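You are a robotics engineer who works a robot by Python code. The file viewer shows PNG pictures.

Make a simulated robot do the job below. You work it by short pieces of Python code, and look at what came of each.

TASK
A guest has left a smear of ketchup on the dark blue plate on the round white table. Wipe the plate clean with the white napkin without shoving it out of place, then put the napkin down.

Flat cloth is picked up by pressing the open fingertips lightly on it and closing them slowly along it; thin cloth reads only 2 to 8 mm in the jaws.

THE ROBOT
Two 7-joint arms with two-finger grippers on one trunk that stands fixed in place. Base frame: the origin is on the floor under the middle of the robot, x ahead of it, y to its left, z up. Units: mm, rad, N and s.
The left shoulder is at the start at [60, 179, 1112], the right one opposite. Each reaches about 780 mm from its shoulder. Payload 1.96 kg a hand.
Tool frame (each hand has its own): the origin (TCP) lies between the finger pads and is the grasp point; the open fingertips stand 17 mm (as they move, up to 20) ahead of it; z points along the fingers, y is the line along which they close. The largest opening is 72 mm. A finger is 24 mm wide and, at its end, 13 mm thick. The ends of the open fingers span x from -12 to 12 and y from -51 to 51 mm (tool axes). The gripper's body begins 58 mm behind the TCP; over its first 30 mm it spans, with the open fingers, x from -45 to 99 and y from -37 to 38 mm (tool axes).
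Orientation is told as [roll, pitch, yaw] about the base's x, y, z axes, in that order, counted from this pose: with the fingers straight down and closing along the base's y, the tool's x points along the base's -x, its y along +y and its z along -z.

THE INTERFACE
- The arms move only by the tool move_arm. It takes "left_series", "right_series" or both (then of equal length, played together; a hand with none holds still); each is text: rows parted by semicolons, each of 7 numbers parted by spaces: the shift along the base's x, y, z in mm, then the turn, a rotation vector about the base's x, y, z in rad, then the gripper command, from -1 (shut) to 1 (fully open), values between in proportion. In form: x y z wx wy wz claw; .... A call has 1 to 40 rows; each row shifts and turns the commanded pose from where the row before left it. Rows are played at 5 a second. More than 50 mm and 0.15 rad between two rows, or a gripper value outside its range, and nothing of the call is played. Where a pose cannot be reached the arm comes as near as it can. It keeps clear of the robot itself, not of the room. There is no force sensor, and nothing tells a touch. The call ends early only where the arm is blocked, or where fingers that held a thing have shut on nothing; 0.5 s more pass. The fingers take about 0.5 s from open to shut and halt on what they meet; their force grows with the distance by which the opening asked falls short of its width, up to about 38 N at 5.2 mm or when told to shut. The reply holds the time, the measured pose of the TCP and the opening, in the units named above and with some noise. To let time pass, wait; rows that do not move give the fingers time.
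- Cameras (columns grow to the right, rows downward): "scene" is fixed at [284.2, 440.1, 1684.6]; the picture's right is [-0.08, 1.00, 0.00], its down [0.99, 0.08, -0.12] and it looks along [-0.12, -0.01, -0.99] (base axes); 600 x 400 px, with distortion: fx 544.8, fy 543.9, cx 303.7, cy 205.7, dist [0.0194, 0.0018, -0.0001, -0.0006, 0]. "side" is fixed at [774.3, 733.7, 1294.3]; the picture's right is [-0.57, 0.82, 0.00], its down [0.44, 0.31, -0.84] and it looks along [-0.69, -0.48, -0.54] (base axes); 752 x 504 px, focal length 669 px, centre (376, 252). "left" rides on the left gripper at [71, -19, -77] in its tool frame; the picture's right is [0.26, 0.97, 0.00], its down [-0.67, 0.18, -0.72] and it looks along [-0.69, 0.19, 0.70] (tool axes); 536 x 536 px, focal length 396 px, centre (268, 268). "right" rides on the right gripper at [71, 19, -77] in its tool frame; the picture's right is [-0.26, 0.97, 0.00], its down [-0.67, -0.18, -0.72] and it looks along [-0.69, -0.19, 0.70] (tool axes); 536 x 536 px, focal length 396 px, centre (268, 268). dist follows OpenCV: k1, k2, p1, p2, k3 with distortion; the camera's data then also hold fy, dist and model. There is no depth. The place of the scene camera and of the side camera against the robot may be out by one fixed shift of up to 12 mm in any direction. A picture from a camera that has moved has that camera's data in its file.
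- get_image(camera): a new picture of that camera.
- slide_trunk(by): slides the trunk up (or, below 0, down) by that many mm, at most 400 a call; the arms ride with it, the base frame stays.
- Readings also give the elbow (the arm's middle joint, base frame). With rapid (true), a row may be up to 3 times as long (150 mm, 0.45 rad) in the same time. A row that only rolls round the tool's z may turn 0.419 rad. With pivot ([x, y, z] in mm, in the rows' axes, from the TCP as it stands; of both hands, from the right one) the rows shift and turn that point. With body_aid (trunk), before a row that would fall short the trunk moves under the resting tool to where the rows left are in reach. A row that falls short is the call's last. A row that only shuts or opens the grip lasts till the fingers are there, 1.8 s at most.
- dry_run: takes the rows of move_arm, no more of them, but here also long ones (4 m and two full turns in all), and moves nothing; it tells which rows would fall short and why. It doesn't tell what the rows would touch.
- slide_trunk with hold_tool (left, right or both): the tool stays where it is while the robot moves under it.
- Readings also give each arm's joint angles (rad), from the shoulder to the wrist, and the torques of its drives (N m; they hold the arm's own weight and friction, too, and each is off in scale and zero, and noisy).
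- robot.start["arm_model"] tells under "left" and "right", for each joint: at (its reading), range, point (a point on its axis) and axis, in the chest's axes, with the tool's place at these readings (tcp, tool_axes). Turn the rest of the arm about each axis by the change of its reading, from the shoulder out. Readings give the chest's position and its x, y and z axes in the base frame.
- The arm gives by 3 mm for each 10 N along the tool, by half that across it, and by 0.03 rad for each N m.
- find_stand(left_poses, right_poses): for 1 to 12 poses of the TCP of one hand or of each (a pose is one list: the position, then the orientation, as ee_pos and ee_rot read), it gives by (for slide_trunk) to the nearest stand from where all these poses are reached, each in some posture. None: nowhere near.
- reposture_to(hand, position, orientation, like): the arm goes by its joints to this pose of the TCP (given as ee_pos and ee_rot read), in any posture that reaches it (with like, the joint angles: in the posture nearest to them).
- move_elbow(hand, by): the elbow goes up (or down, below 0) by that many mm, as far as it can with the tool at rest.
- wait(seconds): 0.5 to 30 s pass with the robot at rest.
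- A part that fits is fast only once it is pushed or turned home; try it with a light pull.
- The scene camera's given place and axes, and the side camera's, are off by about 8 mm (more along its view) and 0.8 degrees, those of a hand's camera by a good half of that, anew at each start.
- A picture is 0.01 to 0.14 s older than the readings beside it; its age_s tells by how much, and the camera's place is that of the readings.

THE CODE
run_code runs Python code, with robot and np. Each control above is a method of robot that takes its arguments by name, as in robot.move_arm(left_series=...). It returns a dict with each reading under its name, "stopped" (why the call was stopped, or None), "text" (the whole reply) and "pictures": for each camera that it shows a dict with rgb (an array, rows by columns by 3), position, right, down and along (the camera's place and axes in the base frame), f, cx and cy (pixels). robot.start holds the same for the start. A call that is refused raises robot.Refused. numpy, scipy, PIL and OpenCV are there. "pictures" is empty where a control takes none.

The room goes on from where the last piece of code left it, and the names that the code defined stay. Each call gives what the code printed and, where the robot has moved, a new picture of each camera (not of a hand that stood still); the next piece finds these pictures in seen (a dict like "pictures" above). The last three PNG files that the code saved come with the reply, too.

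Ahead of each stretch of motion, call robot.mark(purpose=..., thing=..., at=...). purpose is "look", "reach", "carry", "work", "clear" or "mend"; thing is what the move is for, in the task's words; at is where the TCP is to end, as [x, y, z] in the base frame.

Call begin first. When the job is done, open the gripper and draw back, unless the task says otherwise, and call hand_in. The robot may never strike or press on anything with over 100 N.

Request:
begin()

```text
The code runs in /workdir/runs/start0.
time: 0.0
left_ee_pos: [253.2, 393.0, 1013.8]
left_ee_rot: [-0.001, 0.002, 0.0]
left_gripper_width: 72.2
left_joint angles: [0.731, -0.021, -0.103, 2.311, -0.003, 0.852, -0.833]
left_joint torques: [-0.3, -5.83, -0.11, -4.74, 0.05, 0.04, 0.02]
left_elbow: [80.4, 195.7, 1384.1]
right_ee_pos: [401.2, 30.5, 948.0]
right_ee_rot: [-0.002, 0.0, -0.001]
right_gripper_width: 71.8
right_joint angles: [-0.515, 0.476, 0.038, 1.888, -0.028, 0.778, 0.569]
right_joint torques: [0.37, -11.98, -0.09, -5.7, 0.0, -0.03, 0.02]
right_elbow: [192.6, -103.9, 1335.9]
trunk travel left (down, up): [-657.0, 333.0]
chest position: [1.7, 0.5, 1112.2]
chest axes: [[1.0, -0.0002, -0.0011], [0.0002, 1.0, -0.0011], [0.0011, 0.0011, 1.0]]
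at 0 s; pictures: scene, right, left, side
```

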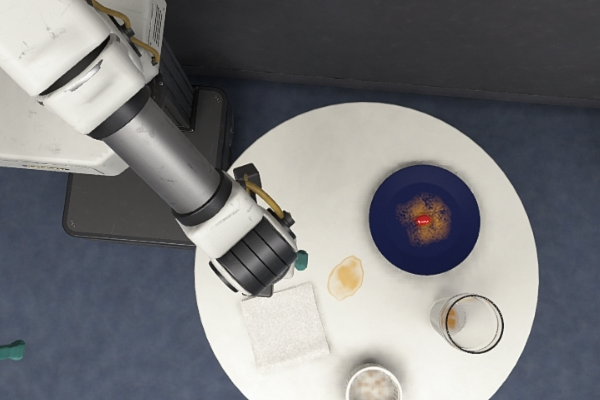

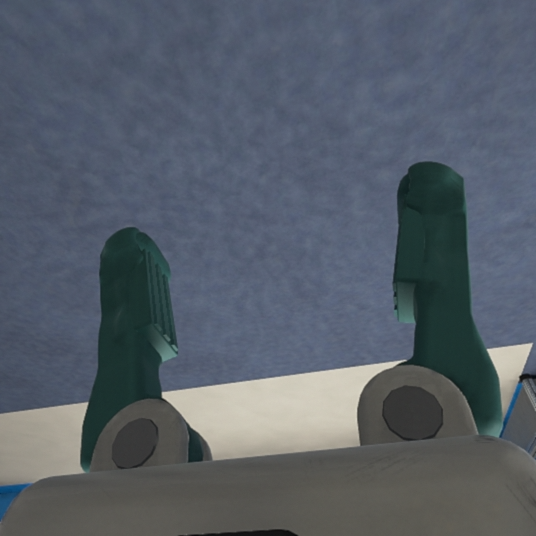

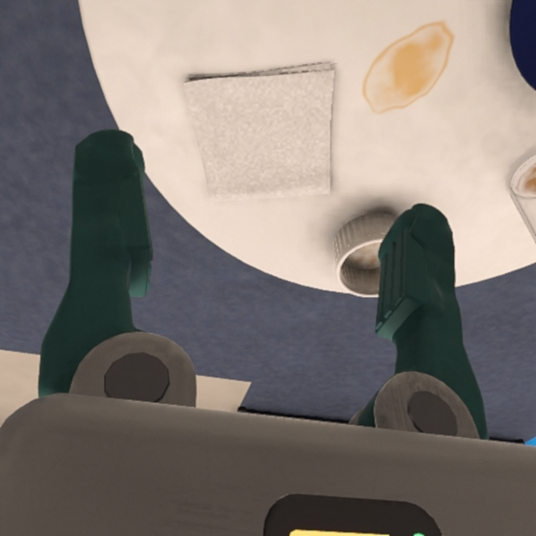

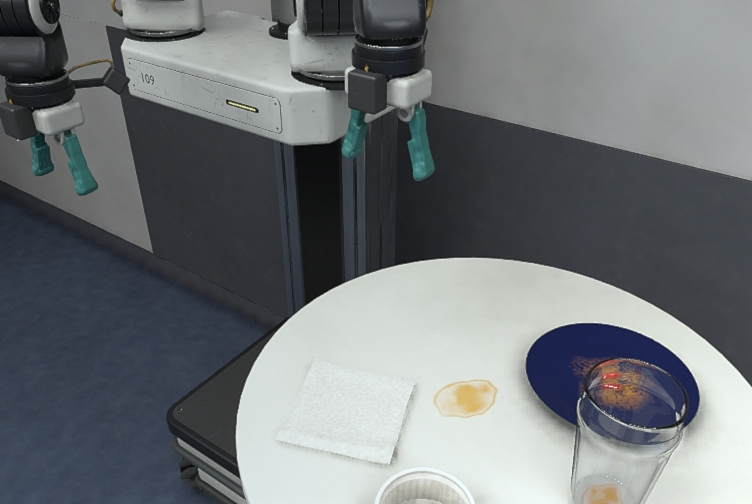

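```python
from PIL import Image
import cv2, json
S=robot.start
print(S.keys())
P=S['pictures']
for k,v in P.items():
    print(k,{a:(b if a!='rgb' else b.shape) for a,b in v.items()})
print(S['arm_model'])
def save(img,name,box=None,s=1):
    im=Image.fromarray(img)
    if box: im=im.crop(box)
    im=im.resize((int(im.width*s),int(im.height*s)),Image.LANCZOS); im.save(name)
save(P['scene']['rgb'],'a.png',(180,80,560,400),3)
save(P['side']['rgb'],'b.png',(220,240,752,504),2.5)
save(P['left']['rgb'],'c.png',None,2)
```

```text
dict_keys(['stopped', 'text', 'time', 'left_ee_pos', 'left_ee_rot', 'left_gripper_width', 'left_joint angles', 'left_joint torques', 'left_elbow', 'right_ee_pos', 'right_ee_rot', 'right_gripper_width', 'right_joint angles', 'right_joint torques', 'right_elbow', 'trunk travel left (down, up)', 'chest position', 'chest axes', 'pictures', 'arm_model'])
scene {'position': array([ 284.2,  440.1, 1684.6]), 'right': array([-0.0822,  0.9966,  0.    ]), 'down': array([ 0.9889,  0.0815, -0.1243]), 'along': array([-0.1239, -0.0102, -0.9922]), 'f': 544.8, 'cx': 303.7, 'cy': 205.7, 'fy': 543.9, 'dist': array([ 0.0194,  0.0018, -0.0001, -0.0006,  0.    ]), 'model': 'radial', 'age_s': 0.12, 'rgb': (400, 600, 3)}
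right {'position': array([ 331.1,   49.5, 1026.7]), 'right': array([ 0.2615,  0.9652, -0.0025]), 'down': array([ 0.6742, -0.1807,  0.7161]), 'along': array([ 0.6908, -0.189 , -0.698 ]), 'f': 395.8, 'cx': 268.0, 'cy': 268.0, 'age_s': 0.105, 'rgb': (536, 536, 3)}
left {'position': array([ 182.2,  372.5, 1090.8]), 'right': array([-0.26  ,  0.9656, -0.0019]), 'down': array([0.6758, 0.1834, 0.714 ]), 'along': array([ 0.6897,  0.1843, -0.7002]), 'f': 395.8, 'cx': 268.0, 'cy': 268.0, 'age_s': 0.113, 'rgb': (536, 536, 3)}
side {'position': array([ 774.3,  733.7, 1294.3]), 'right': array([-0.5743,  0.8186,  0.    ]), 'down': array([ 0.4443,  0.3118, -0.8399]), 'along': array([-0.6875, -0.4824, -0.5428]), 'f': 669.4, 'cx': 376.0, 'cy': 252.0, 'age_s': 0.103, 'rgb': (504, 752, 3)}
{'left': {'at': [0.73129, -0.02094, -0.1028, 2.31047, -0.00297, 0.85207, -0.83217], 'range': [[-2.25147, 2.25147], [-0.31416, 2.70526], [-2.56563, 2.56563], [0.03491, 2.56563], [-2.86234, 2.86234], [-2.00713, 0.95993], [-3.00197, 3.00197]], 'point': [[58.9, 177.5, -99.4], [58.8, 177.4, 0.6], [57.4, 176.1, 81.6], [77.5, 198.9, 271.3], [143.6, 271.5, 231.5], [251.6, 390.2, 91.6], [251.7, 390.2, 21.6]], 'axis': [[-0.0011, -0.0011, 1.0], [-0.6678, 0.7444, 0.0001], [0.0167, 0.0151, -0.9997], [-0.7406, 0.6719, -0.0022], [-0.5075, -0.5572, 0.6573], [-0.7393, 0.6734, 0.0], [-0.0011, -0.0012, 1.0]], 'slides': [False, False, False, False, False, False, False], 'tcp': [251.8, 390.4, -96.4], 'tool_axes': [[-1.0, 0.0001, -0.0011], [0.0001, 1.0, 0.0012], [0.0011, 0.0012, -1.0]]}, 'right': {'at': [-0.5154, 0.47578, 0.03822, 1.88775, -0.02723, 0.77754, 0.5688], 'range': [[-2.25147, 2.25147], [-0.31416, 2.70526], [-2.56563, 2.56563], [0.03491, 2.56563], [-2.86234, 2.86234], [-2.00713, 0.95993], [-3.00197, 3.00197]], 'point':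 [[58.9, -179.6, -99.7], [58.8, -179.7, 0.3], [91.0, -161.5, 72.3], [192.2, -102.8, 224.6], [272.8, -52.4, 177.7], [399.1, 28.0, 26.4], [399.3, 28.0, -43.6]], 'axis': [[0.0011, 0.0011, -1.0], [-0.4928, 0.8701, 0.0004], [0.3976, 0.2248, 0.8896], [-0.522, 0.8527, 0.0178], [0.5931, 0.378, -0.7109], [-0.5385, 0.8426, -0.0013], [0.0027, 0.0002, -1.0]], 'slides': [False, False, False, False, False, False, False], 'tcp': [399.6, 28.1, -161.6], 'tool_axes': [[-1.0, 0.0, -0.0027], [0.0, 1.0, 0.0002], [0.0027, 0.0002, -1.0]]}}
at 0 s; pictures: a.png, b.png, c.png
```

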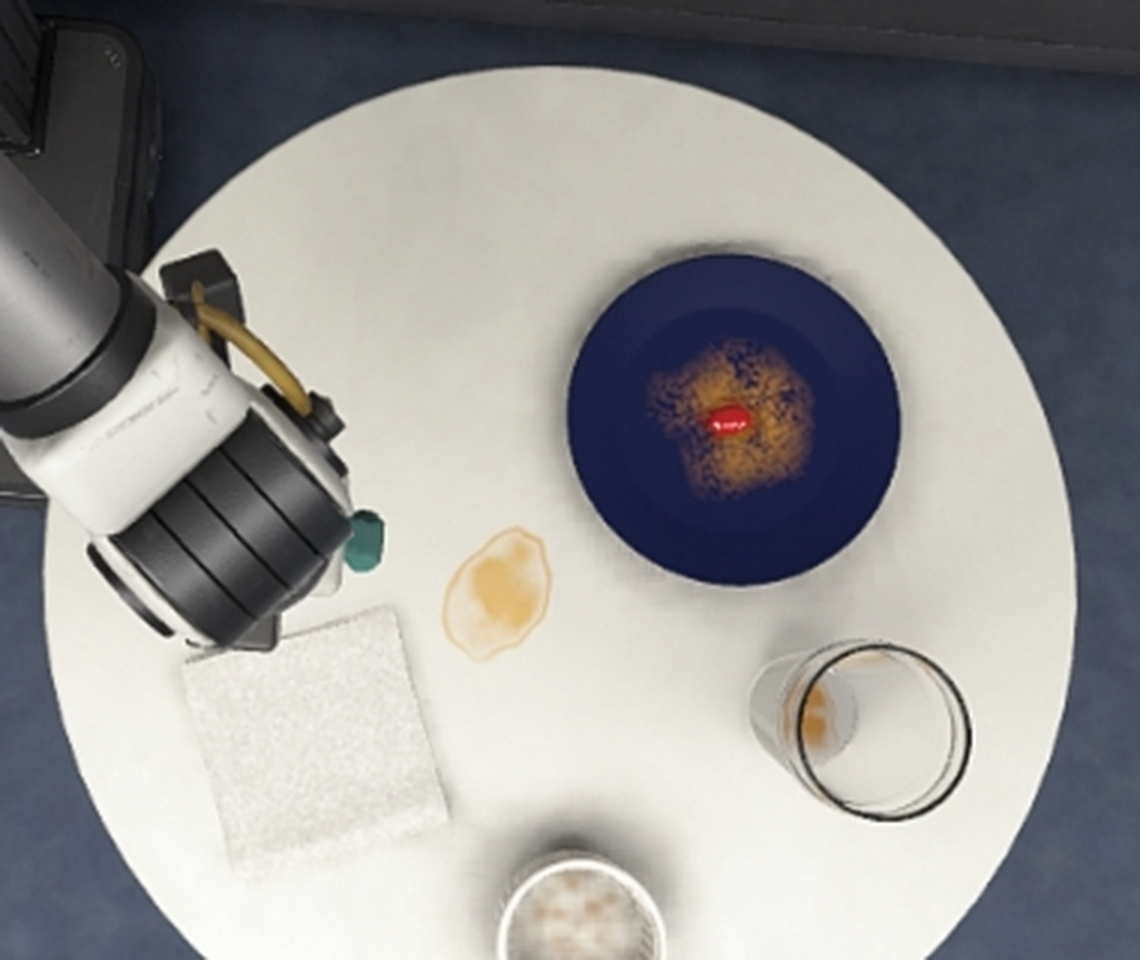

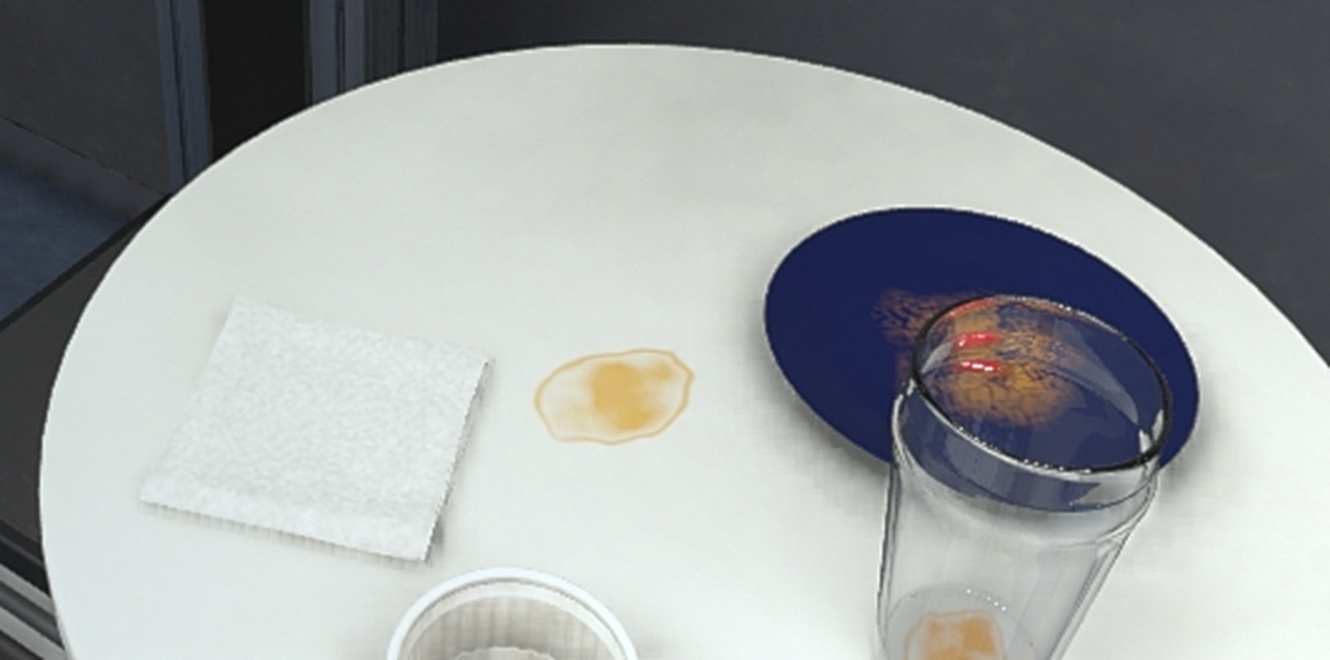

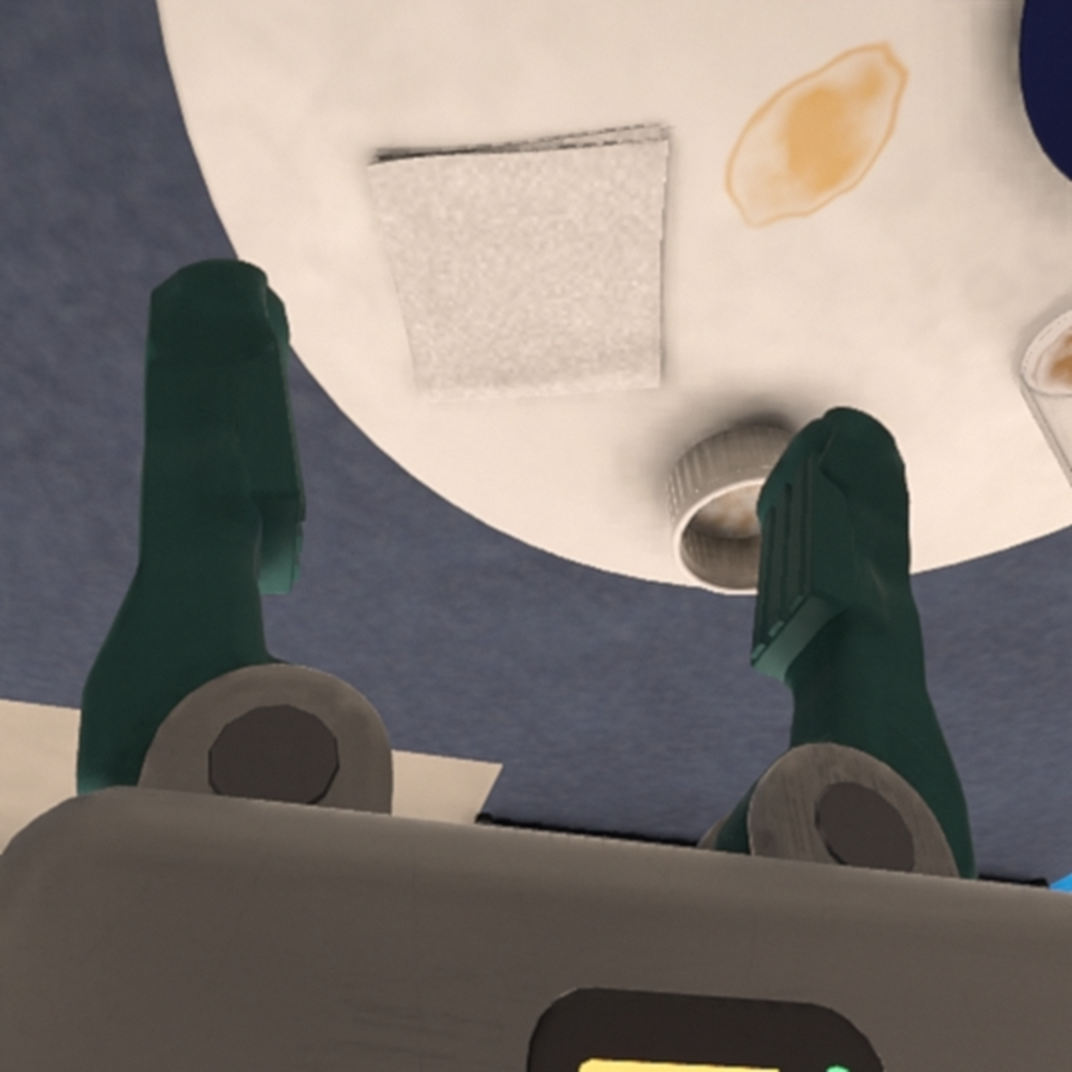

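```python
def ray(c,u,v):
    if 'dist' in c:
        K=np.array([[c['f'],0,c['cx']],[0,c.get('fy',c['f']),c['cy']],[0,0,1]])
        x,y=cv2.undistortPoints(np.array([[[u,v]]],float),K,np.array(c['dist']))[0,0]
    else:
        x=(u-c['cx'])/c['f']; y=(v-c['cy'])/c['f']
    d=x*np.array(c['right'])+y*np.array(c['down'])+np.array(c['along'])
    return np.array(c['position'],float), d/np.linalg.norm(d)
def proj(c,p):
    q=np.array(p,float)-c['position']; z=q@c['along']; x=q@c['right']/z; y=q@c['down']/z
    if 'dist' in c:
        k1,k2,p1,p2,k3=c['dist']; r2=x*x+y*y; s=1+k1*r2+k2*r2*r2
        x,y=x*s+2*p1*x*y+p2*(r2+2*x*x), y*s+p1*(r2+2*y*y)+2*p2*x*y
    return np.array([c['f']*x+c['cx'], c.get('fy',c['f'])*y+c['cy']]).T
def tri(rs):
    A=np.zeros((3,3));b=np.zeros(3)
    for o,d in rs:
        M=np.eye(3)-np.outer(d,d);A+=M;b+=M@o
    p=np.linalg.solve(A,b)
    return p,[round(float(np.linalg.norm(np.cross(p-o,d))),1) for o,d in rs]
def onz(c,u,v,z):
    o,d=ray(c,u,v); return o+d*(z-o[2])/d[2]
np.set_printoptions(precision=3,suppress=True)
sc=lambda x,y:(x/3+180,y/3+80); sd=lambda x,y:(x/2.5+220,y/2.5+240); lf=lambda x,y:(x/2,y/2)
pts={'A':[sc(185,662),sd(239,298),lf(369,166)],'B':[sc(396,612),sd(490,357),lf(668,142)],'C':[sc(449,820),sd(427,560),lf(660,386)],'D':[sc(233,868),sd(140,497),lf(418,400)],
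's1':[sc(520,528),sd(672,350),lf(885,43)],'s2':[sc(480,660),sd(558,439),lf(753,225)]}
for k,v in pts.items():
    r=[ray(P[n],*q) for n,q in zip(['scene','side','left'],v)]
    print(k,tri(r),tri(r[:2]),tri([r[0],r[2]]),tri(r[1:]))
```

```text
A (array([329.343, 337.475, 756.857]), [8.3, 4.5, 8.0]) (array([336.598, 341.292, 769.232]), [0.1, 0.1]) (array([339.895, 334.44 , 710.51 ]), [0.6, 0.6]) (array([323.796, 334.736, 754.859]), [4.1, 4.1])
B (array([290.775, 453.173, 753.426]), [9.5, 4.0, 9.2]) (array([299.803, 455.306, 766.065]), [0.0, 0.0]) (array([297.504, 460.28 , 709.159]), [5.2, 5.2]) (array([284.054, 450.765, 751.152]), [4.1, 4.1])
C (array([402.672, 493.164, 752.528]), [8.9, 4.3, 8.6]) (array([409.286, 494.075, 765.935]), [1.0, 1.0]) (array([412.697, 499.847, 725.307]), [5.0, 5.0]) (array([396.276, 491.494, 750.784]), [4.0, 4.0])
D (array([442.241, 375.284, 750.159]), [5.5, 3.5, 5.3]) (array([445.798, 377.564, 759.789]), [0.1, 0.1]) (array([451.038, 375.917, 729.794]), [0.5, 0.5]) (array([438.485, 373.672, 749.115]), [3.0, 3.0])
s1 (array([237.538, 518.687, 753.317]), [10.1, 3.8, 9.8]) (array([247.959, 520.132, 765.307]), [0.8, 0.8]) (array([238.803, 528.228, 722.09 ]), [7.9, 7.9]) (array([230.205, 516.189, 750.427]), [4.1, 4.1])
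s2 (array([313.894, 502.682, 750.69 ]), [9.2, 4.1, 8.9]) (array([322.428, 503.862, 763.37 ]), [0.2, 0.2]) (array([320.103, 511.253, 718.685]), [5.8, 5.8]) (array([307.334, 500.456, 748.632]), [4.0, 4.0])
at 0 s; pictures: none, as the robot has not moved
```

```python
def avg(cam,n=6):
    acc=None;rs=[]
    for i in range(n):
        r=robot.get_image(camera=cam); c=r['pictures'][cam]; rs.append(r)
        acc=c['rgb'].astype(float) if acc is None else acc+c['rgb']
    c=dict(c); c['rgb']=(acc/n).round().astype(np.uint8); c['f32']=acc/n
    for k in ['position','right','down','along']:
        c[k]=np.mean([r['pictures'][cam][k] for r in rs],0)
    return c,rs
V0={}
for cam in ['scene','side','left']:
    V0[cam],rs=avg(cam)
print(rs[0]['text']); print(rs[0].keys())
for r in rs: print(r['pictures']['left']['position'],r['pictures']['left']['along'],r.get('left_joint torques'),r.get('left_ee_pos'))
save(V0['scene']['rgb'],'a.png',(355,150,495,290),7)
save(V0['side']['rgb'],'b.png',(0,0,460,220),3)
save(V0['left']['rgb'],'c.png',(160,0,480,230),4)
```

```text
taken
dict_keys(['stopped', 'text', 'taken', 'pictures'])
[ 182.2  372.5 1090.8] [ 0.69   0.184 -0.7  ] None None
[ 182.2  372.5 1090.8] [ 0.69   0.184 -0.7  ] None None
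[ 182.2  372.5 1090.8] [ 0.69   0.184 -0.7  ] None None
[ 182.2  372.5 1090.8] [ 0.69   0.184 -0.7  ] None None
[ 182.2  372.5 1090.8] [ 0.69   0.184 -0.7  ] None None
[ 182.2  372.5 1090.8] [ 0.69   0.184 -0.7  ] None None
at 0 s; pictures: a.png, b.png, c.png
```

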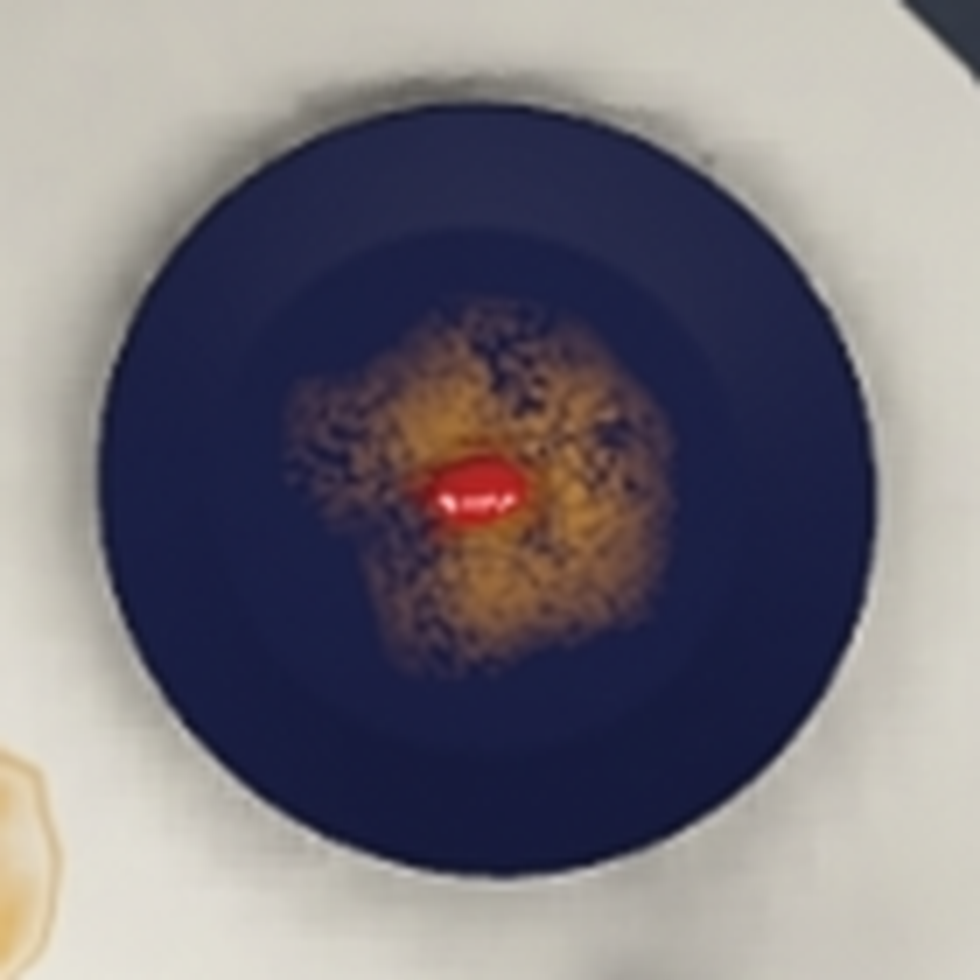

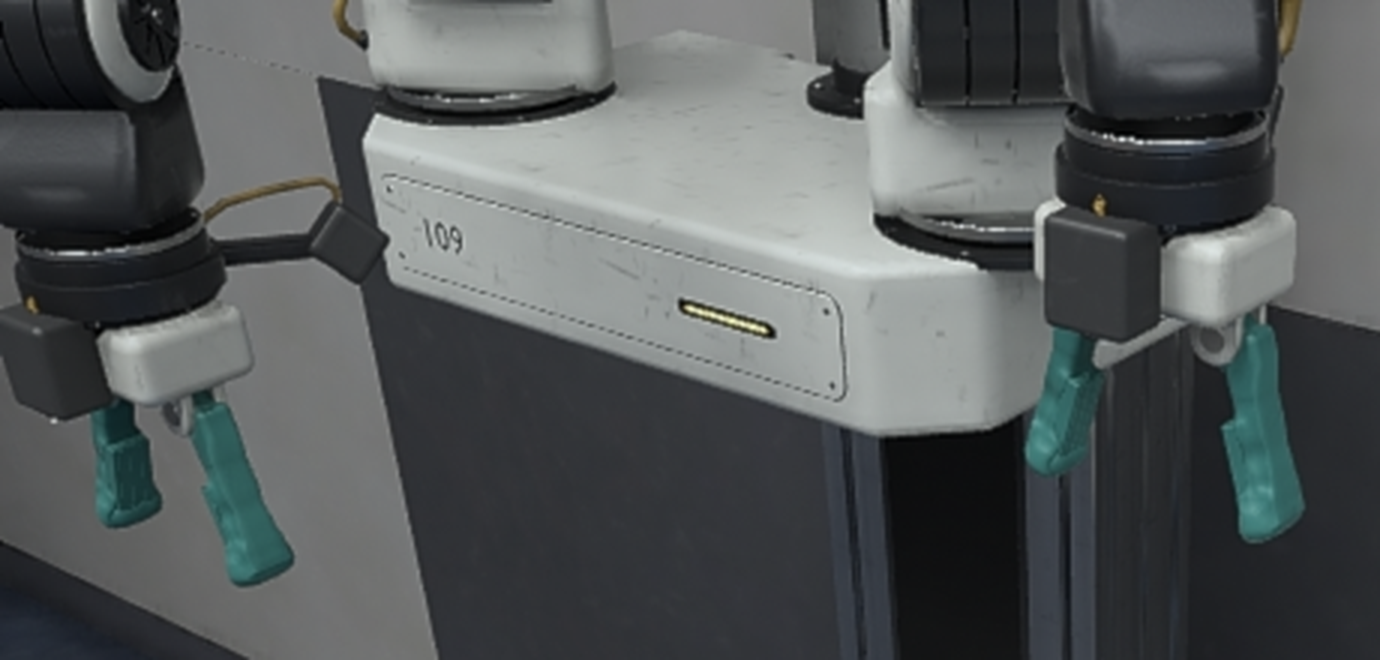

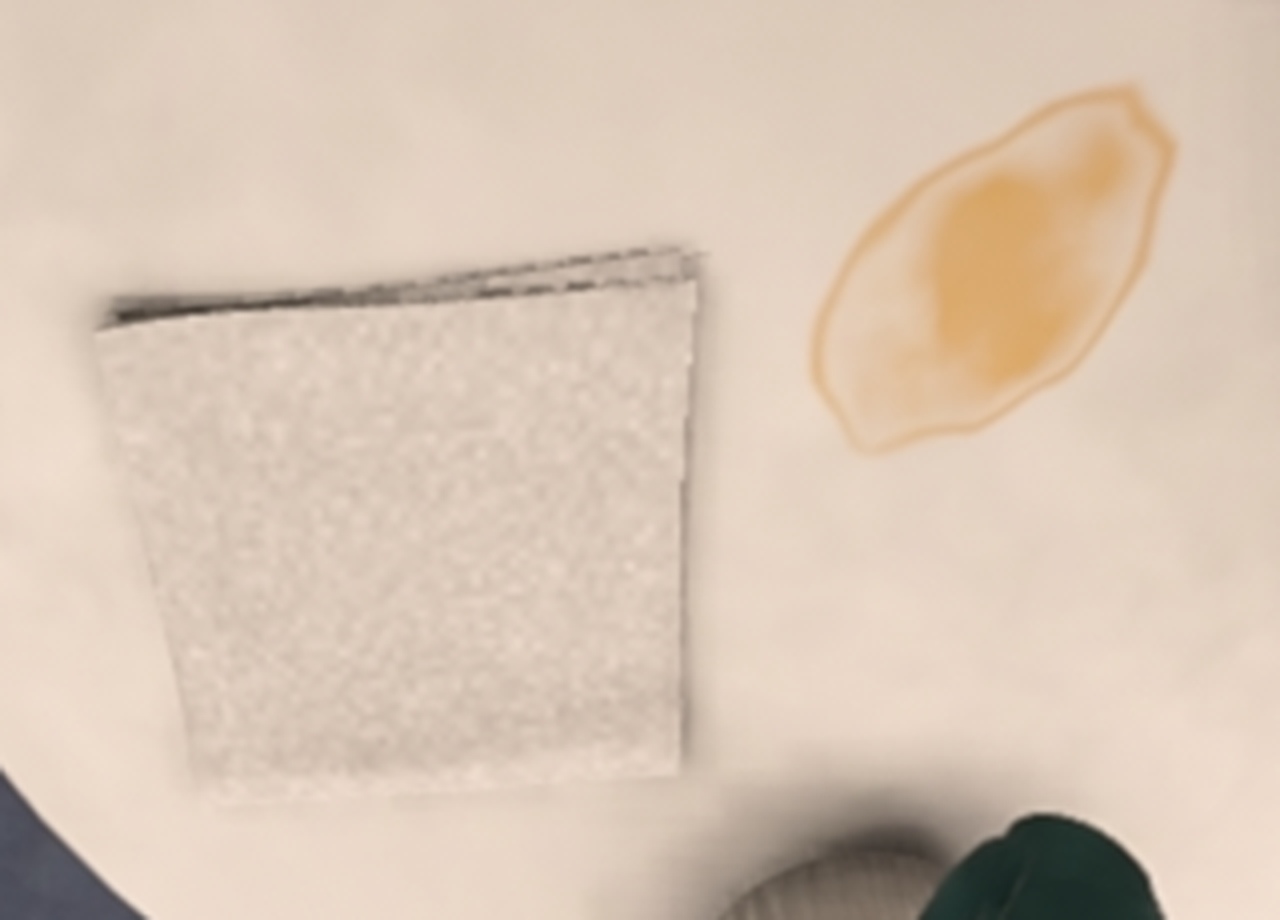

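```python
from scipy.spatial.transform import Rotation as Rot
R0=np.diag([-1.,1,-1])
def toolR(rpy): return Rot.from_euler('xyz',rpy).as_matrix()@R0
def overlay(c,polys,name,box,s):
    im=Image.fromarray(c['rgb']).crop(box); im=np.array(im.resize((int(im.width*s),int(im.height*s)),Image.LANCZOS))
    for pl in polys:
        q=np.array([proj(c,p) for p in pl]); q=(q-box[:2])*s
        cv2.polylines(im,[q.round().astype(np.int32)],True,(255,0,0),1)
    Image.fromarray(im).save(name)
def tips(pos,rpy,w=72,zt=17):
    R=toolR(rpy); out=[]
    for sg in (-1,1):
        out.append([np.array(pos)+R@np.array([x,sg*y,zt]) for x,y in [(-12,w/2+2),(12,w/2+2),(12,w/2+15),(-12,w/2+15)]])
    return out
pl=tips(S['left_ee_pos'],S['left_ee_rot'])+tips(S['right_ee_pos'],S['right_ee_rot'])
overlay(V0['side'],pl,'a.png',(320,100,460,200),8)
overlay(V0['side'],pl,'b.png',(0,110,140,210),8)
overlay(V0['scene'],pl,'c.png',(0,220,330,380),4)
```

```text
at 0 s; pictures: a.png, b.png, c.png
```

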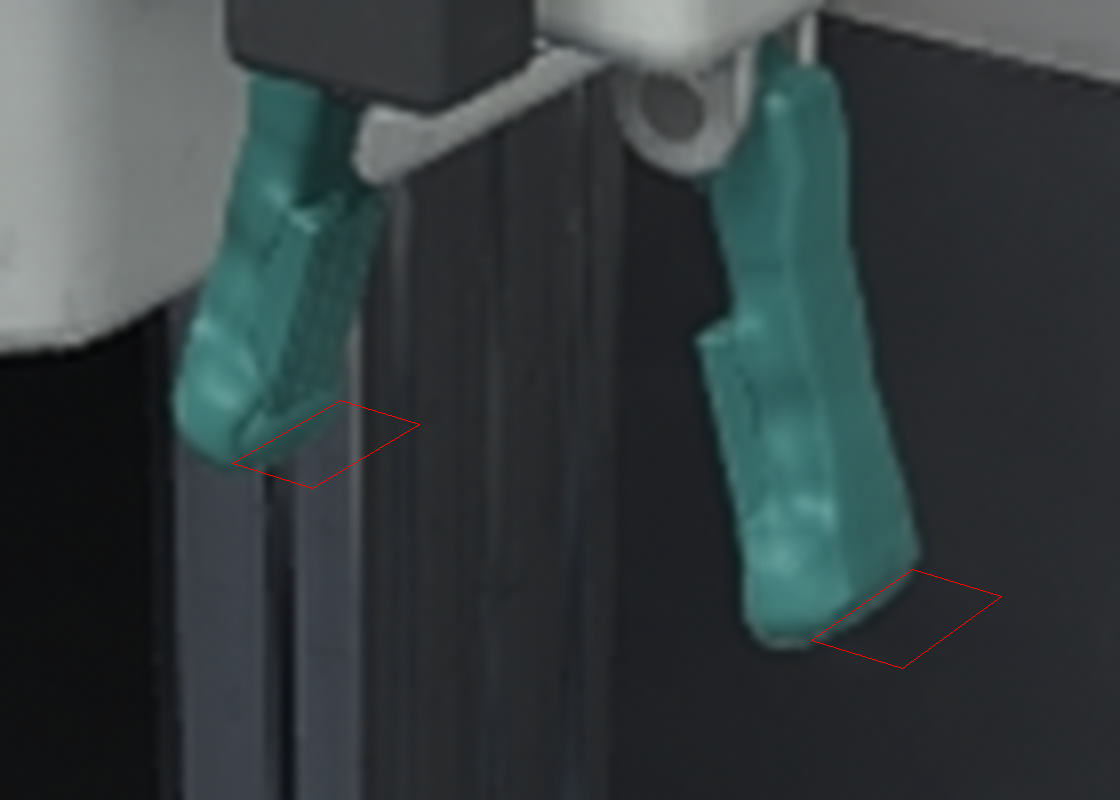

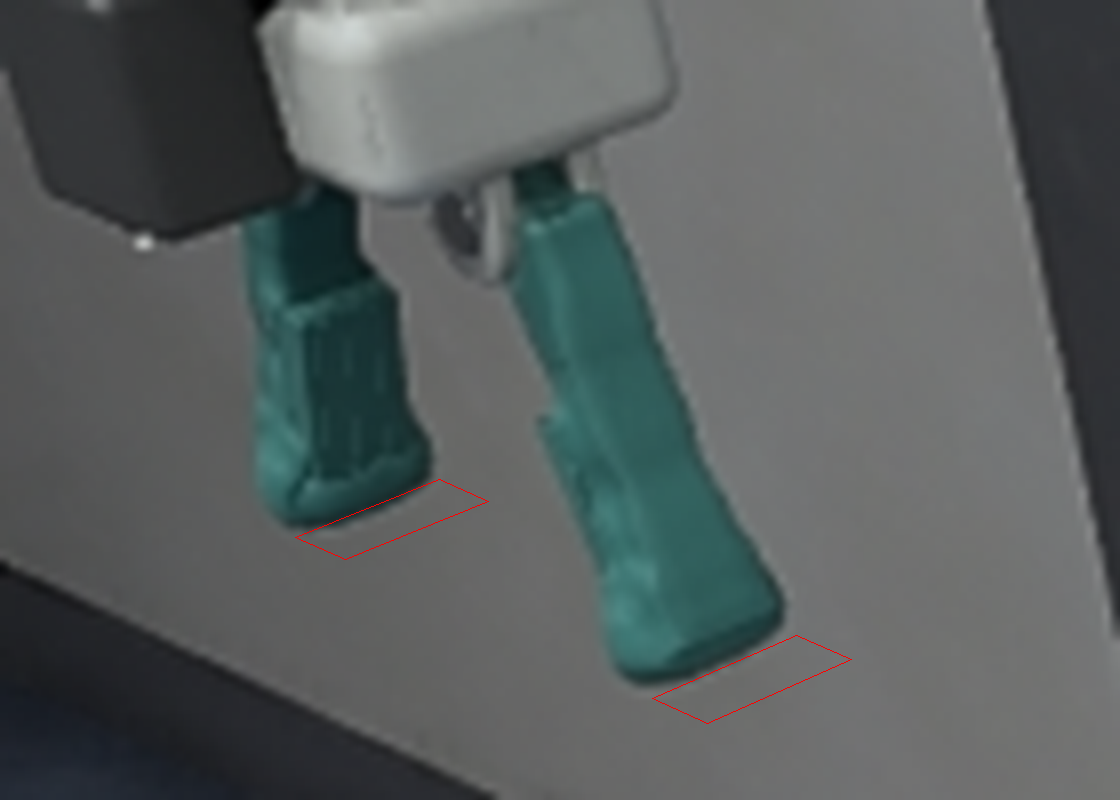

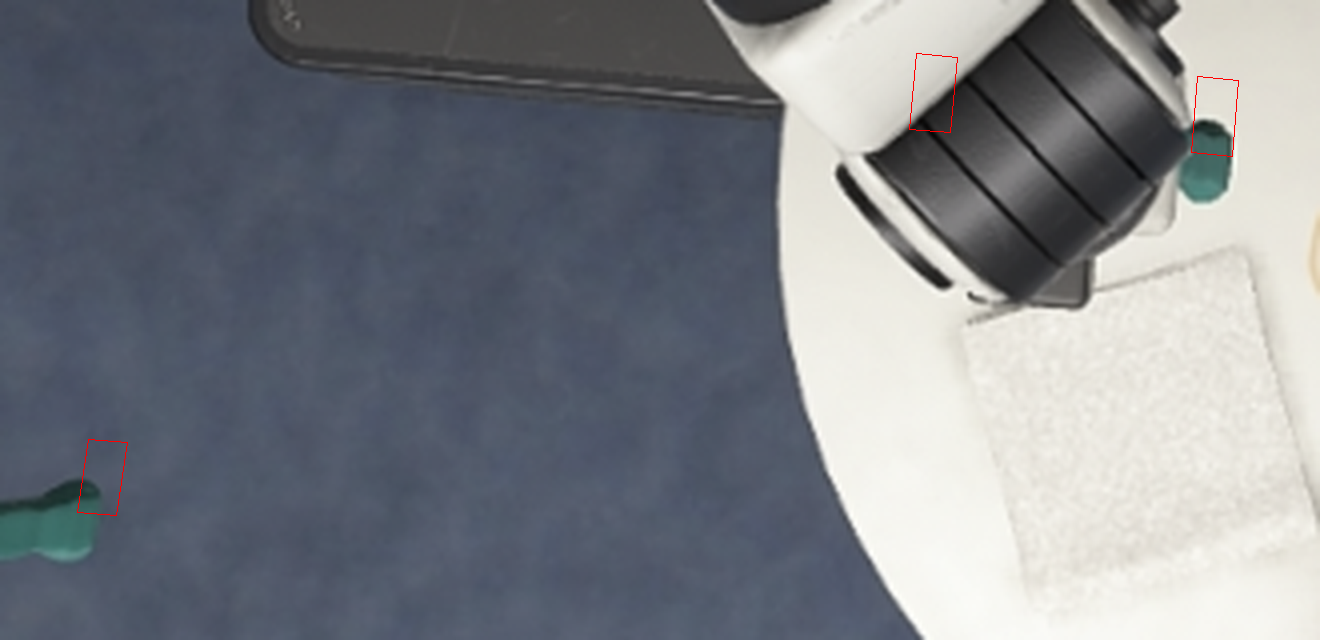

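```python
from scipy.optimize import least_squares
from scipy import ndimage as ndi
def adj(c,d,Rt=None):
    # d: 3 shift, 3 rotvec ; in tool axes if Rt given
    t=np.array(d[:3]); w=np.array(d[3:6])
    if Rt is not None: t=Rt@t; w=Rt@w
    R=Rot.from_rotvec(w).as_matrix(); o=dict(c); o['position']=c['position']+t
    for k in ['right','down','along']: o[k]=R@c[k]
    return o
def edge_pts(c,center,rad,z,chan,search=10,n=120,minc=25,sign=1):
    g=chan; out=[]
    for a in np.linspace(0,2*np.pi,n,endpoint=False):
        e=np.array([np.cos(a),np.sin(a),0]); p=np.array([*center,z])+rad*e
        if (p-c['position'])@c['along']<30: continue
        q=proj(c,p); t=proj(c,p+np.array([-e[1],e[0],0]))-q; t/=np.linalg.norm(t); nn=np.array([t[1],-t[0]])
        if nn@(proj(c,p+e)-q)<0: nn=-nn
        s=np.arange(-search,search+.01,.25); Q=q+s[:,None]*nn
        if Q.min()<2 or Q[:,0].max()>g.shape[1]-2 or Q[:,1].max()>g.shape[0]-2: continue
        v=ndi.map_coordinates(g,[Q[:,1]-.5,Q[:,0]-.5],order=1); dv=ndi.gaussian_filter1d(v,3,order=1)*4*sign
        i=dv.argmax()
        if dv[i]>minc and 3<i<len(s)-4: out.append(Q[i])
    return np.array(out)
def circfit(c,q,z):
    X=np.array([onz(c,*u,z)[:2] for u in q])
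    f=lambda p:np.linalg.norm(X-p[:2],axis=1)-p[2]
    r=least_squares(f,[*X.mean(0),100],loss='cauchy',f_scale=1); return r.x,f(r.x)
print(circfit(V0['scene'],[sc(555,66),sc(44,580),sc(1076,590),sc(195,958),sc(930,950)],760))
print(circfit(V0['side'],[sd(630,43),sd(40,500),sd(1329,367),sd(200,175),sd(1000,112)],760))
print(circfit(V0['left'],[lf(158,10),lf(230,245),lf(500,530),lf(680,585),lf(1000,552)],750))
print(circfit(V0['scene'],[sc(730,253),sc(567,415),sc(901,425),sc(738,585)],780))
print(circfit(V0['side'],[sd(920,208),sd(765,315),sd(1199,395),sd(880,460),sd(1070,512)],780))
```

```text
(array([267.148, 542.696, 290.58 ]), array([ 0.009, -3.468,  0.275,  0.458, -2.2  ]))
(array([256.845, 535.845, 286.226]), array([-10.642,   0.122,  -0.178,  -7.945,   0.292]))
(array([248.116, 543.746, 290.106]), array([-0.334,  0.698, -0.286,  0.059,  0.037]))
(array([176.909, 633.515,  92.714]), array([ 0.095, -0.097, -0.097,  0.098]))
(array([180.819, 635.419,  94.059]), array([ 0.028,  0.114, -6.308, -2.491,  0.425]))
at 0 s; pictures: none, as the robot has not moved
```

```python
gray=lambda c:c['f32'].mean(2) if 'f32' in c else c['rgb'].astype(float).mean(2)
E={}
E['t_scene']=edge_pts(V0['scene'],(267,542.7),290,760,gray(V0['scene']),sign=-1,minc=30)
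E['t_side']=edge_pts(V0['side'],(262,538),286,760,gray(V0['side']),sign=-1,minc=30,search=14)
E['t_left']=edge_pts(V0['left'],(248,543.7),290,750,gray(V0['left']),sign=-1,minc=25,search=5)
E['p_scene']=edge_pts(V0['scene'],(177,633.5),92.7,780,gray(V0['scene']),n=48,search=5)
E['p_side']=edge_pts(V0['side'],(179,635),93,780,gray(V0['side']),n=48,search=7)
for k,q in list(E.items()):
    c=V0[k[2:]]; z={'t':760,'p':780}[k[0]]
    x,r=circfit(c,q,z); E[k]=q[abs(r)<2.5]; print(k,x,len(q),len(E[k]),r[abs(r)<2.5].std())
ims=[]
for n,f in zip(['scene','side','left'],'abc'):
    im=cv2.resize(V0[n]['rgb'],None,fx=2,fy=2,interpolation=cv2.INTER_CUBIC)
    for k,q in E.items():
        if k[2:]==n:
            for u in q: cv2.circle(im,tuple((u*2).round().astype(int)),2,(255,0,0),-1)
    Image.fromarray(im).save(f+'.png')
```

```text
t_scene [266.071 544.391 289.169] 82 81 0.24704895049491246
t_side [265.194 542.63  285.14 ] 66 66 0.35796679870366527
t_left [247.807 537.852 279.871] 36 34 0.2569916649867108
p_scene [177.429 633.483  92.753] 48 48 0.1598001701029463
p_side [179.982 631.667  91.287] 41 38 0.28851403297212314
at 0 s; pictures: a.png, b.png, c.png
```

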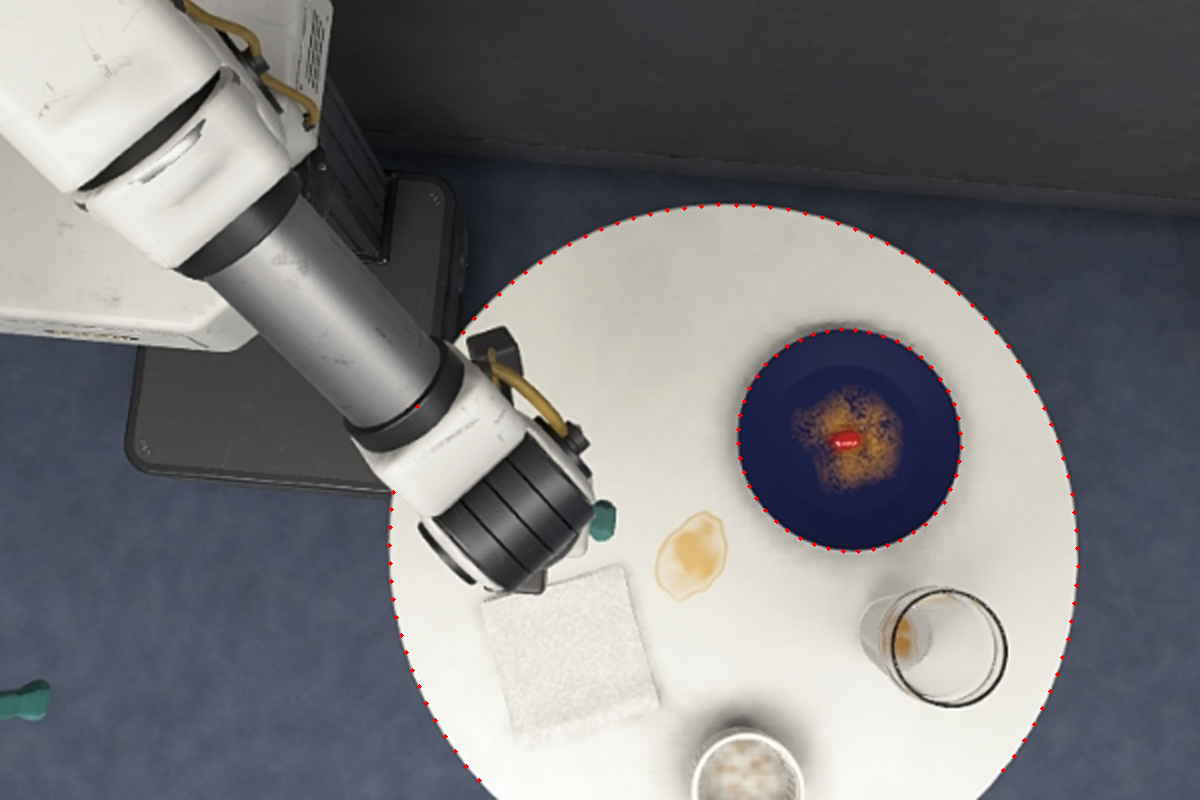

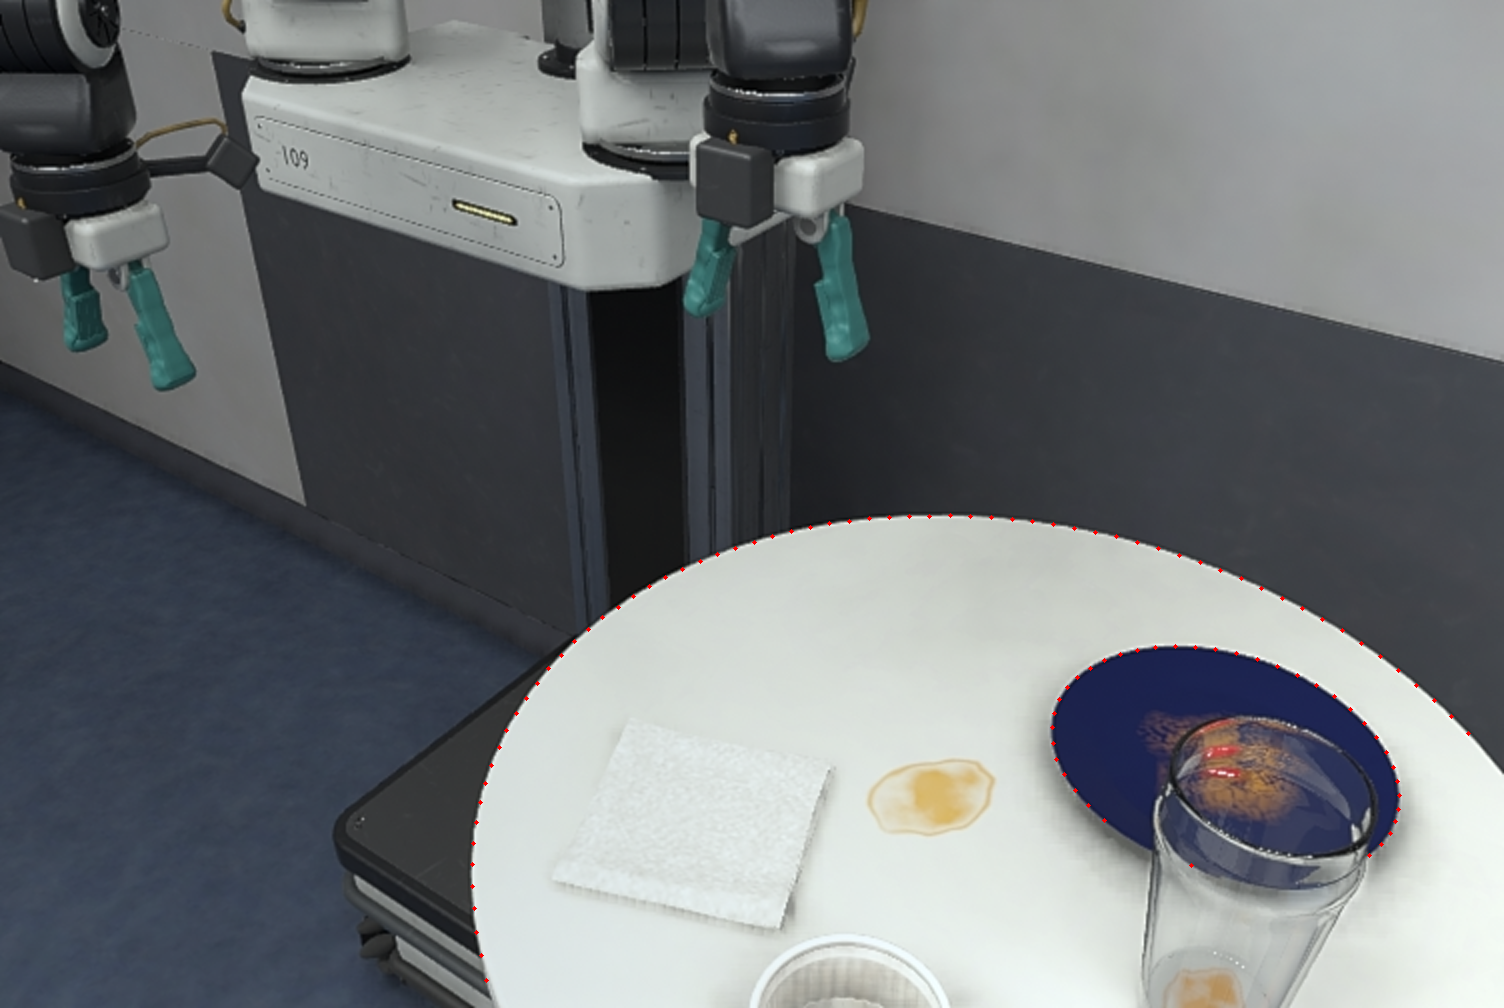

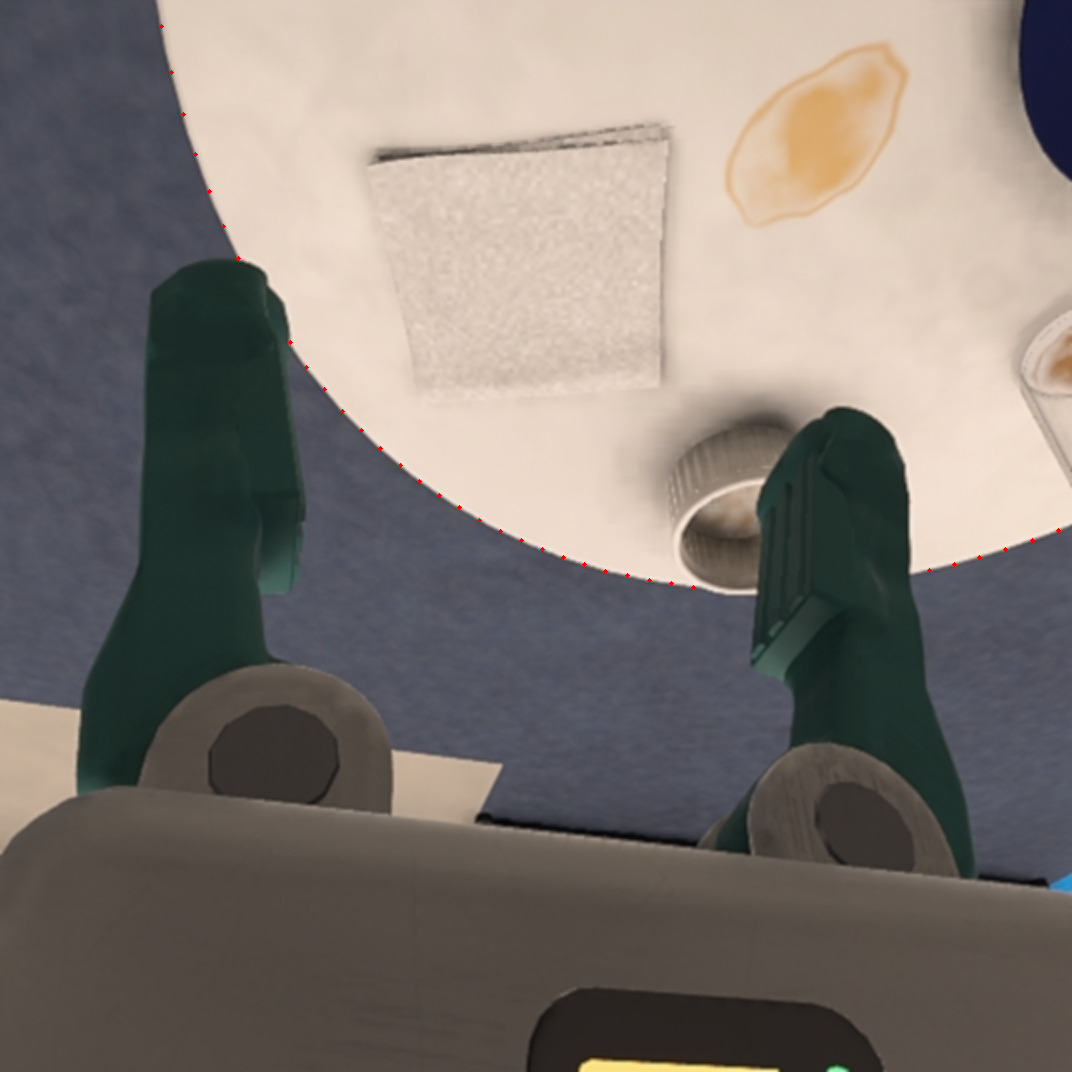

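```python
views={'scene':V0['scene'],'side':V0['side'],'L0':V0['left']}
def camRt(c):
    # tool axes from the nominal mount
    return np.array([c['right'],c['down'],c['along']]).T@Mnt
Mnt=np.array([V0['left'][k] for k in ['right','down','along']])@toolR(S['left_ee_rot'])
circ=[('t','scene',E['t_scene']),('t','side',E['t_side']),('t','L0',E['t_left']),('p','scene',E['p_scene']),('p','side',E['p_side'])]
obs=[] # name, view, uv, sigma
for k,v in pts.items():
    for n,q in zip(['scene','side','L0'],v): obs.append((k,n,np.array(q),2.0 if k=='D' else 0.8))
known=[]
def tipc(pos,rpy,sg,w=72): return np.array(pos)+toolR(rpy)@np.array([0,sg*(w/2+8.5),17])
for pos,rpy,sg,n,off in [(S['left_ee_pos'],S['left_ee_rot'],1,'scene',(-2.7,11.2)),(S['right_ee_pos'],S['right_ee_rot'],1,'scene',(-6,10.8)),
   (S['left_ee_pos'],S['left_ee_rot'],1,'side',(-9.5,-.5)),(S['left_ee_pos'],S['left_ee_rot'],-1,'side',(-8.5,-.7)),(S['right_ee_pos'],S['right_ee_rot'],1,'side',(-6.5,-3)),(S['right_ee_pos'],S['right_ee_rot'],-1,'side',(-5.2,-2.5))]:
    p=tipc(pos,rpy,sg); known.append((p,n,proj(views[n],p)+off,1.2))
ontable={'s1','s2'}
def solve():
    names=sorted({o[0] for o in obs}); hv=[v for v in views if v[0]=='L']
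    x0=[0.]*18+[250,540,750,283,165,633,775,92]+[0.]*6*len(hv)
    for k in names: x0+=list(tri([ray(views[n],*q) for kk,n,q,s in obs if kk==k])[0])
    def unpack(x):
        C={'scene':adj(views['scene'],x[0:6]),'side':adj(views['side'],x[6:12])}
        for i,v in enumerate(hv): C[v]=adj(adj(views[v],x[12:18],camRt(views[v])),x[26+6*i:32+6*i])
        b=26+6*len(hv)
        return C,{'t':x[18:22],'p':x[22:26]},{k:x[b+3*i:b+3*i+3] for i,k in enumerate(names)}
    def f(x):
        C,cc,X=unpack(x); r=[x[0:3]/9,x[3:6]/.009,x[6:9]/9,x[9:12]/.009,x[12:15]/3,x[15:18]/.005]
        for i in range(len(hv)): r+=[x[26+6*i:29+6*i]/.4,x[29+6*i:32+6*i]/.0015]
        for k,n,q in circ:
            c=C[n]; cx,cy,z,rad=cc[k]; Q=np.array([onz(c,*u,z)[:2] for u in q[::2]])
            r.append((np.linalg.norm(Q-[cx,cy],axis=1)-rad)/.7)
        for k,n,q,s in obs: r.append((proj(C[n],X[k])-q)/s)
        for p,n,q,s in known: r.append((proj(C[n],p)-q)/s)
        for k in ontable:
            if k in X: r.append([(X[k][2]-cc['t'][2])/.2])
        return np.concatenate(r)
    res=least_squares(f,np.array(x0,float),x_scale='jac',loss='soft_l1',f_scale=2)
    sdv=np.sqrt(np.diag(np.linalg.inv(res.jac.T@res.jac)))
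    print('cost',res.cost,len(res.fun)); print(res.x[:18].reshape(3,6)); print(res.x[18:26],'\n sd',sdv[18:26])
    return res.x,*unpack(res.x)
xs,C,cc,X=solve(); print(X)
print('blob',onz(C['scene'],355+478/7,150+492/7,cc['t'][2]+8))
print('glass top',tri([ray(C['scene'],473.5,323.5),ray(C['side'],636.5,391)]),'glass foot',onz(C['scene'],448,316,cc['t'][2]))
```

```text
cost 19.473677797226472 208
[[-13.085  -0.313  -3.234   0.004   0.002   0.003]
 [ -2.25   10.398   0.359   0.002   0.002   0.003]
 [ -2.006   1.255  -0.571  -0.005   0.001  -0.001]]
[250.305 548.901 748.57  291.954 160.508 638.651 766.974  93.878] 
 sd [1.772 1.604 1.936 1.354 1.904 1.74  1.974 0.474]
{'A': array([322.867, 341.761, 756.01 ]), 'B': array([283.835, 457.686, 751.495]), 'C': array([395.847, 498.26 , 751.364]), 'D': array([436.306, 380.279, 749.489]), 's1': array([229.987, 523.999, 748.621]), 's2': array([307.174, 507.592, 748.589])}
blob [161.179 638.826 756.57 ]
glass top (array([317.874, 688.042, 897.51 ]), [0.8, 0.8]) glass foot [318.414 691.088 748.57 ]
at 0 s; pictures: none, as the robot has not moved
```

```python
cmd={'p':np.array(S['left_ee_pos'],float),'R':Rot.from_euler('xyz',S['left_ee_rot']),'g':1.0}
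LOG=[]
def rows_from(poses):
    p,R=cmd['p'],cmd['R']; out=[]
    for q,Q,g in poses:
        d=np.array(q)-p; w=(Q*R.inv()).as_rotvec(); out.append(' '.join(f'{v:.4f}' for v in [*d,*w,g])); p,R=np.array(q),Q
    return '; '.join(out)
def play(poses,show=True):
    r=robot.move_arm(left_series=rows_from(poses))
    cmd['p'],cmd['R'],cmd['g']=np.array(poses[-1][0],float),poses[-1][1],poses[-1][2]
    LOG.append((cmd['p'].copy(),r))
    if show: print('t',r['time'],'cmd',cmd['p'],'pos',r['left_ee_pos'],r['left_ee_rot'],'w',r['left_gripper_width'],'tq',r['left_joint torques'],r['stopped'])
    return r
def path(to,n,rpy=None,g=None,via=None):
    p0,Ra,g0=cmd['p'],cmd['R'],cmd['g']; Rb=Ra if rpy is None else Rot.from_euler('xyz',rpy); g=g0 if g is None else g
    w=(Rb*Ra.inv()).as_rotvec(); cps=[p0]+[np.array(v,float) for v in (via or [])]+[np.array(to,float)]; out=[]
    for i in range(1,n+1):
        s=.5-.5*np.cos(np.pi*i/n); q=list(cps)
        while len(q)>1: q=[a*(1-s)+b*s for a,b in zip(q,q[1:])]
        out.append((q[0],Rot.from_rotvec(w*s)*Ra,g0+(g-g0)*s))
    return out
NAP=np.array([359.7,419.5]); YAW=.33
ps=path([*NAP,800],11,[0,0,YAW],g=.78,via=[[*NAP,900]])
print(robot.dry_run(left_series=rows_from(ps+[([*NAP,765],ps[-1][1],.78),([*NAP,850],ps[-1][1],-1),([160,639,850],ps[-1][1],-1),([160,639,772],ps[-1][1],-1)]))['text'])
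robot.mark(purpose='reach',thing='white napkin',at=[*NAP,768])
r=play(ps); print(r['text'])
```

```text
every row is in reach
t 3.5 cmd [359.7 419.5 800. ] pos [358.8, 418.7, 801.0] [-0.002, -0.005, 0.327] w 64.0 tq [-0.57, -12.27, -0.41, -2.77, 0.04, 0.1, 0.04] None
time: 3.5
left_ee_pos: [358.8, 418.7, 801.0]
left_ee_rot: [-0.002, -0.005, 0.327]
left_gripper_width: 64.0
left_joint angles: [0.621, 0.85, -0.065, 1.888, 0.131, 0.401, -0.459]
left_joint torques: [-0.57, -12.27, -0.41, -2.77, 0.04, 0.1, 0.04]
left_elbow: [241.0, 309.8, 1263.1]
right_ee_pos: [401.3, 30.4, 948.2]
right_ee_rot: [-0.004, 0.0, -0.001]
right_gripper_width: 71.8
right_joint angles: [-0.515, 0.473, 0.038, 1.89, -0.028, 0.778, 0.569]
right_joint torques: [0.17, -11.94, 0.19, -5.48, 0.02, 0.01, 0.04]
right_elbow: [191.2, -100.2, 1336.9]
left joints allow a turn about the tool's z of: [3.491, -4.189]
trunk travel left (down, up): [-657.0, 333.0]
chest position: [2.1, 1.4, 1112.4]
chest axes: [[1.0, 0.0, -0.0017], [0.0, 1.0, -0.0013], [0.0017, 0.0013, 1.0]]
at 3 s; pictures: scene, left, side
```

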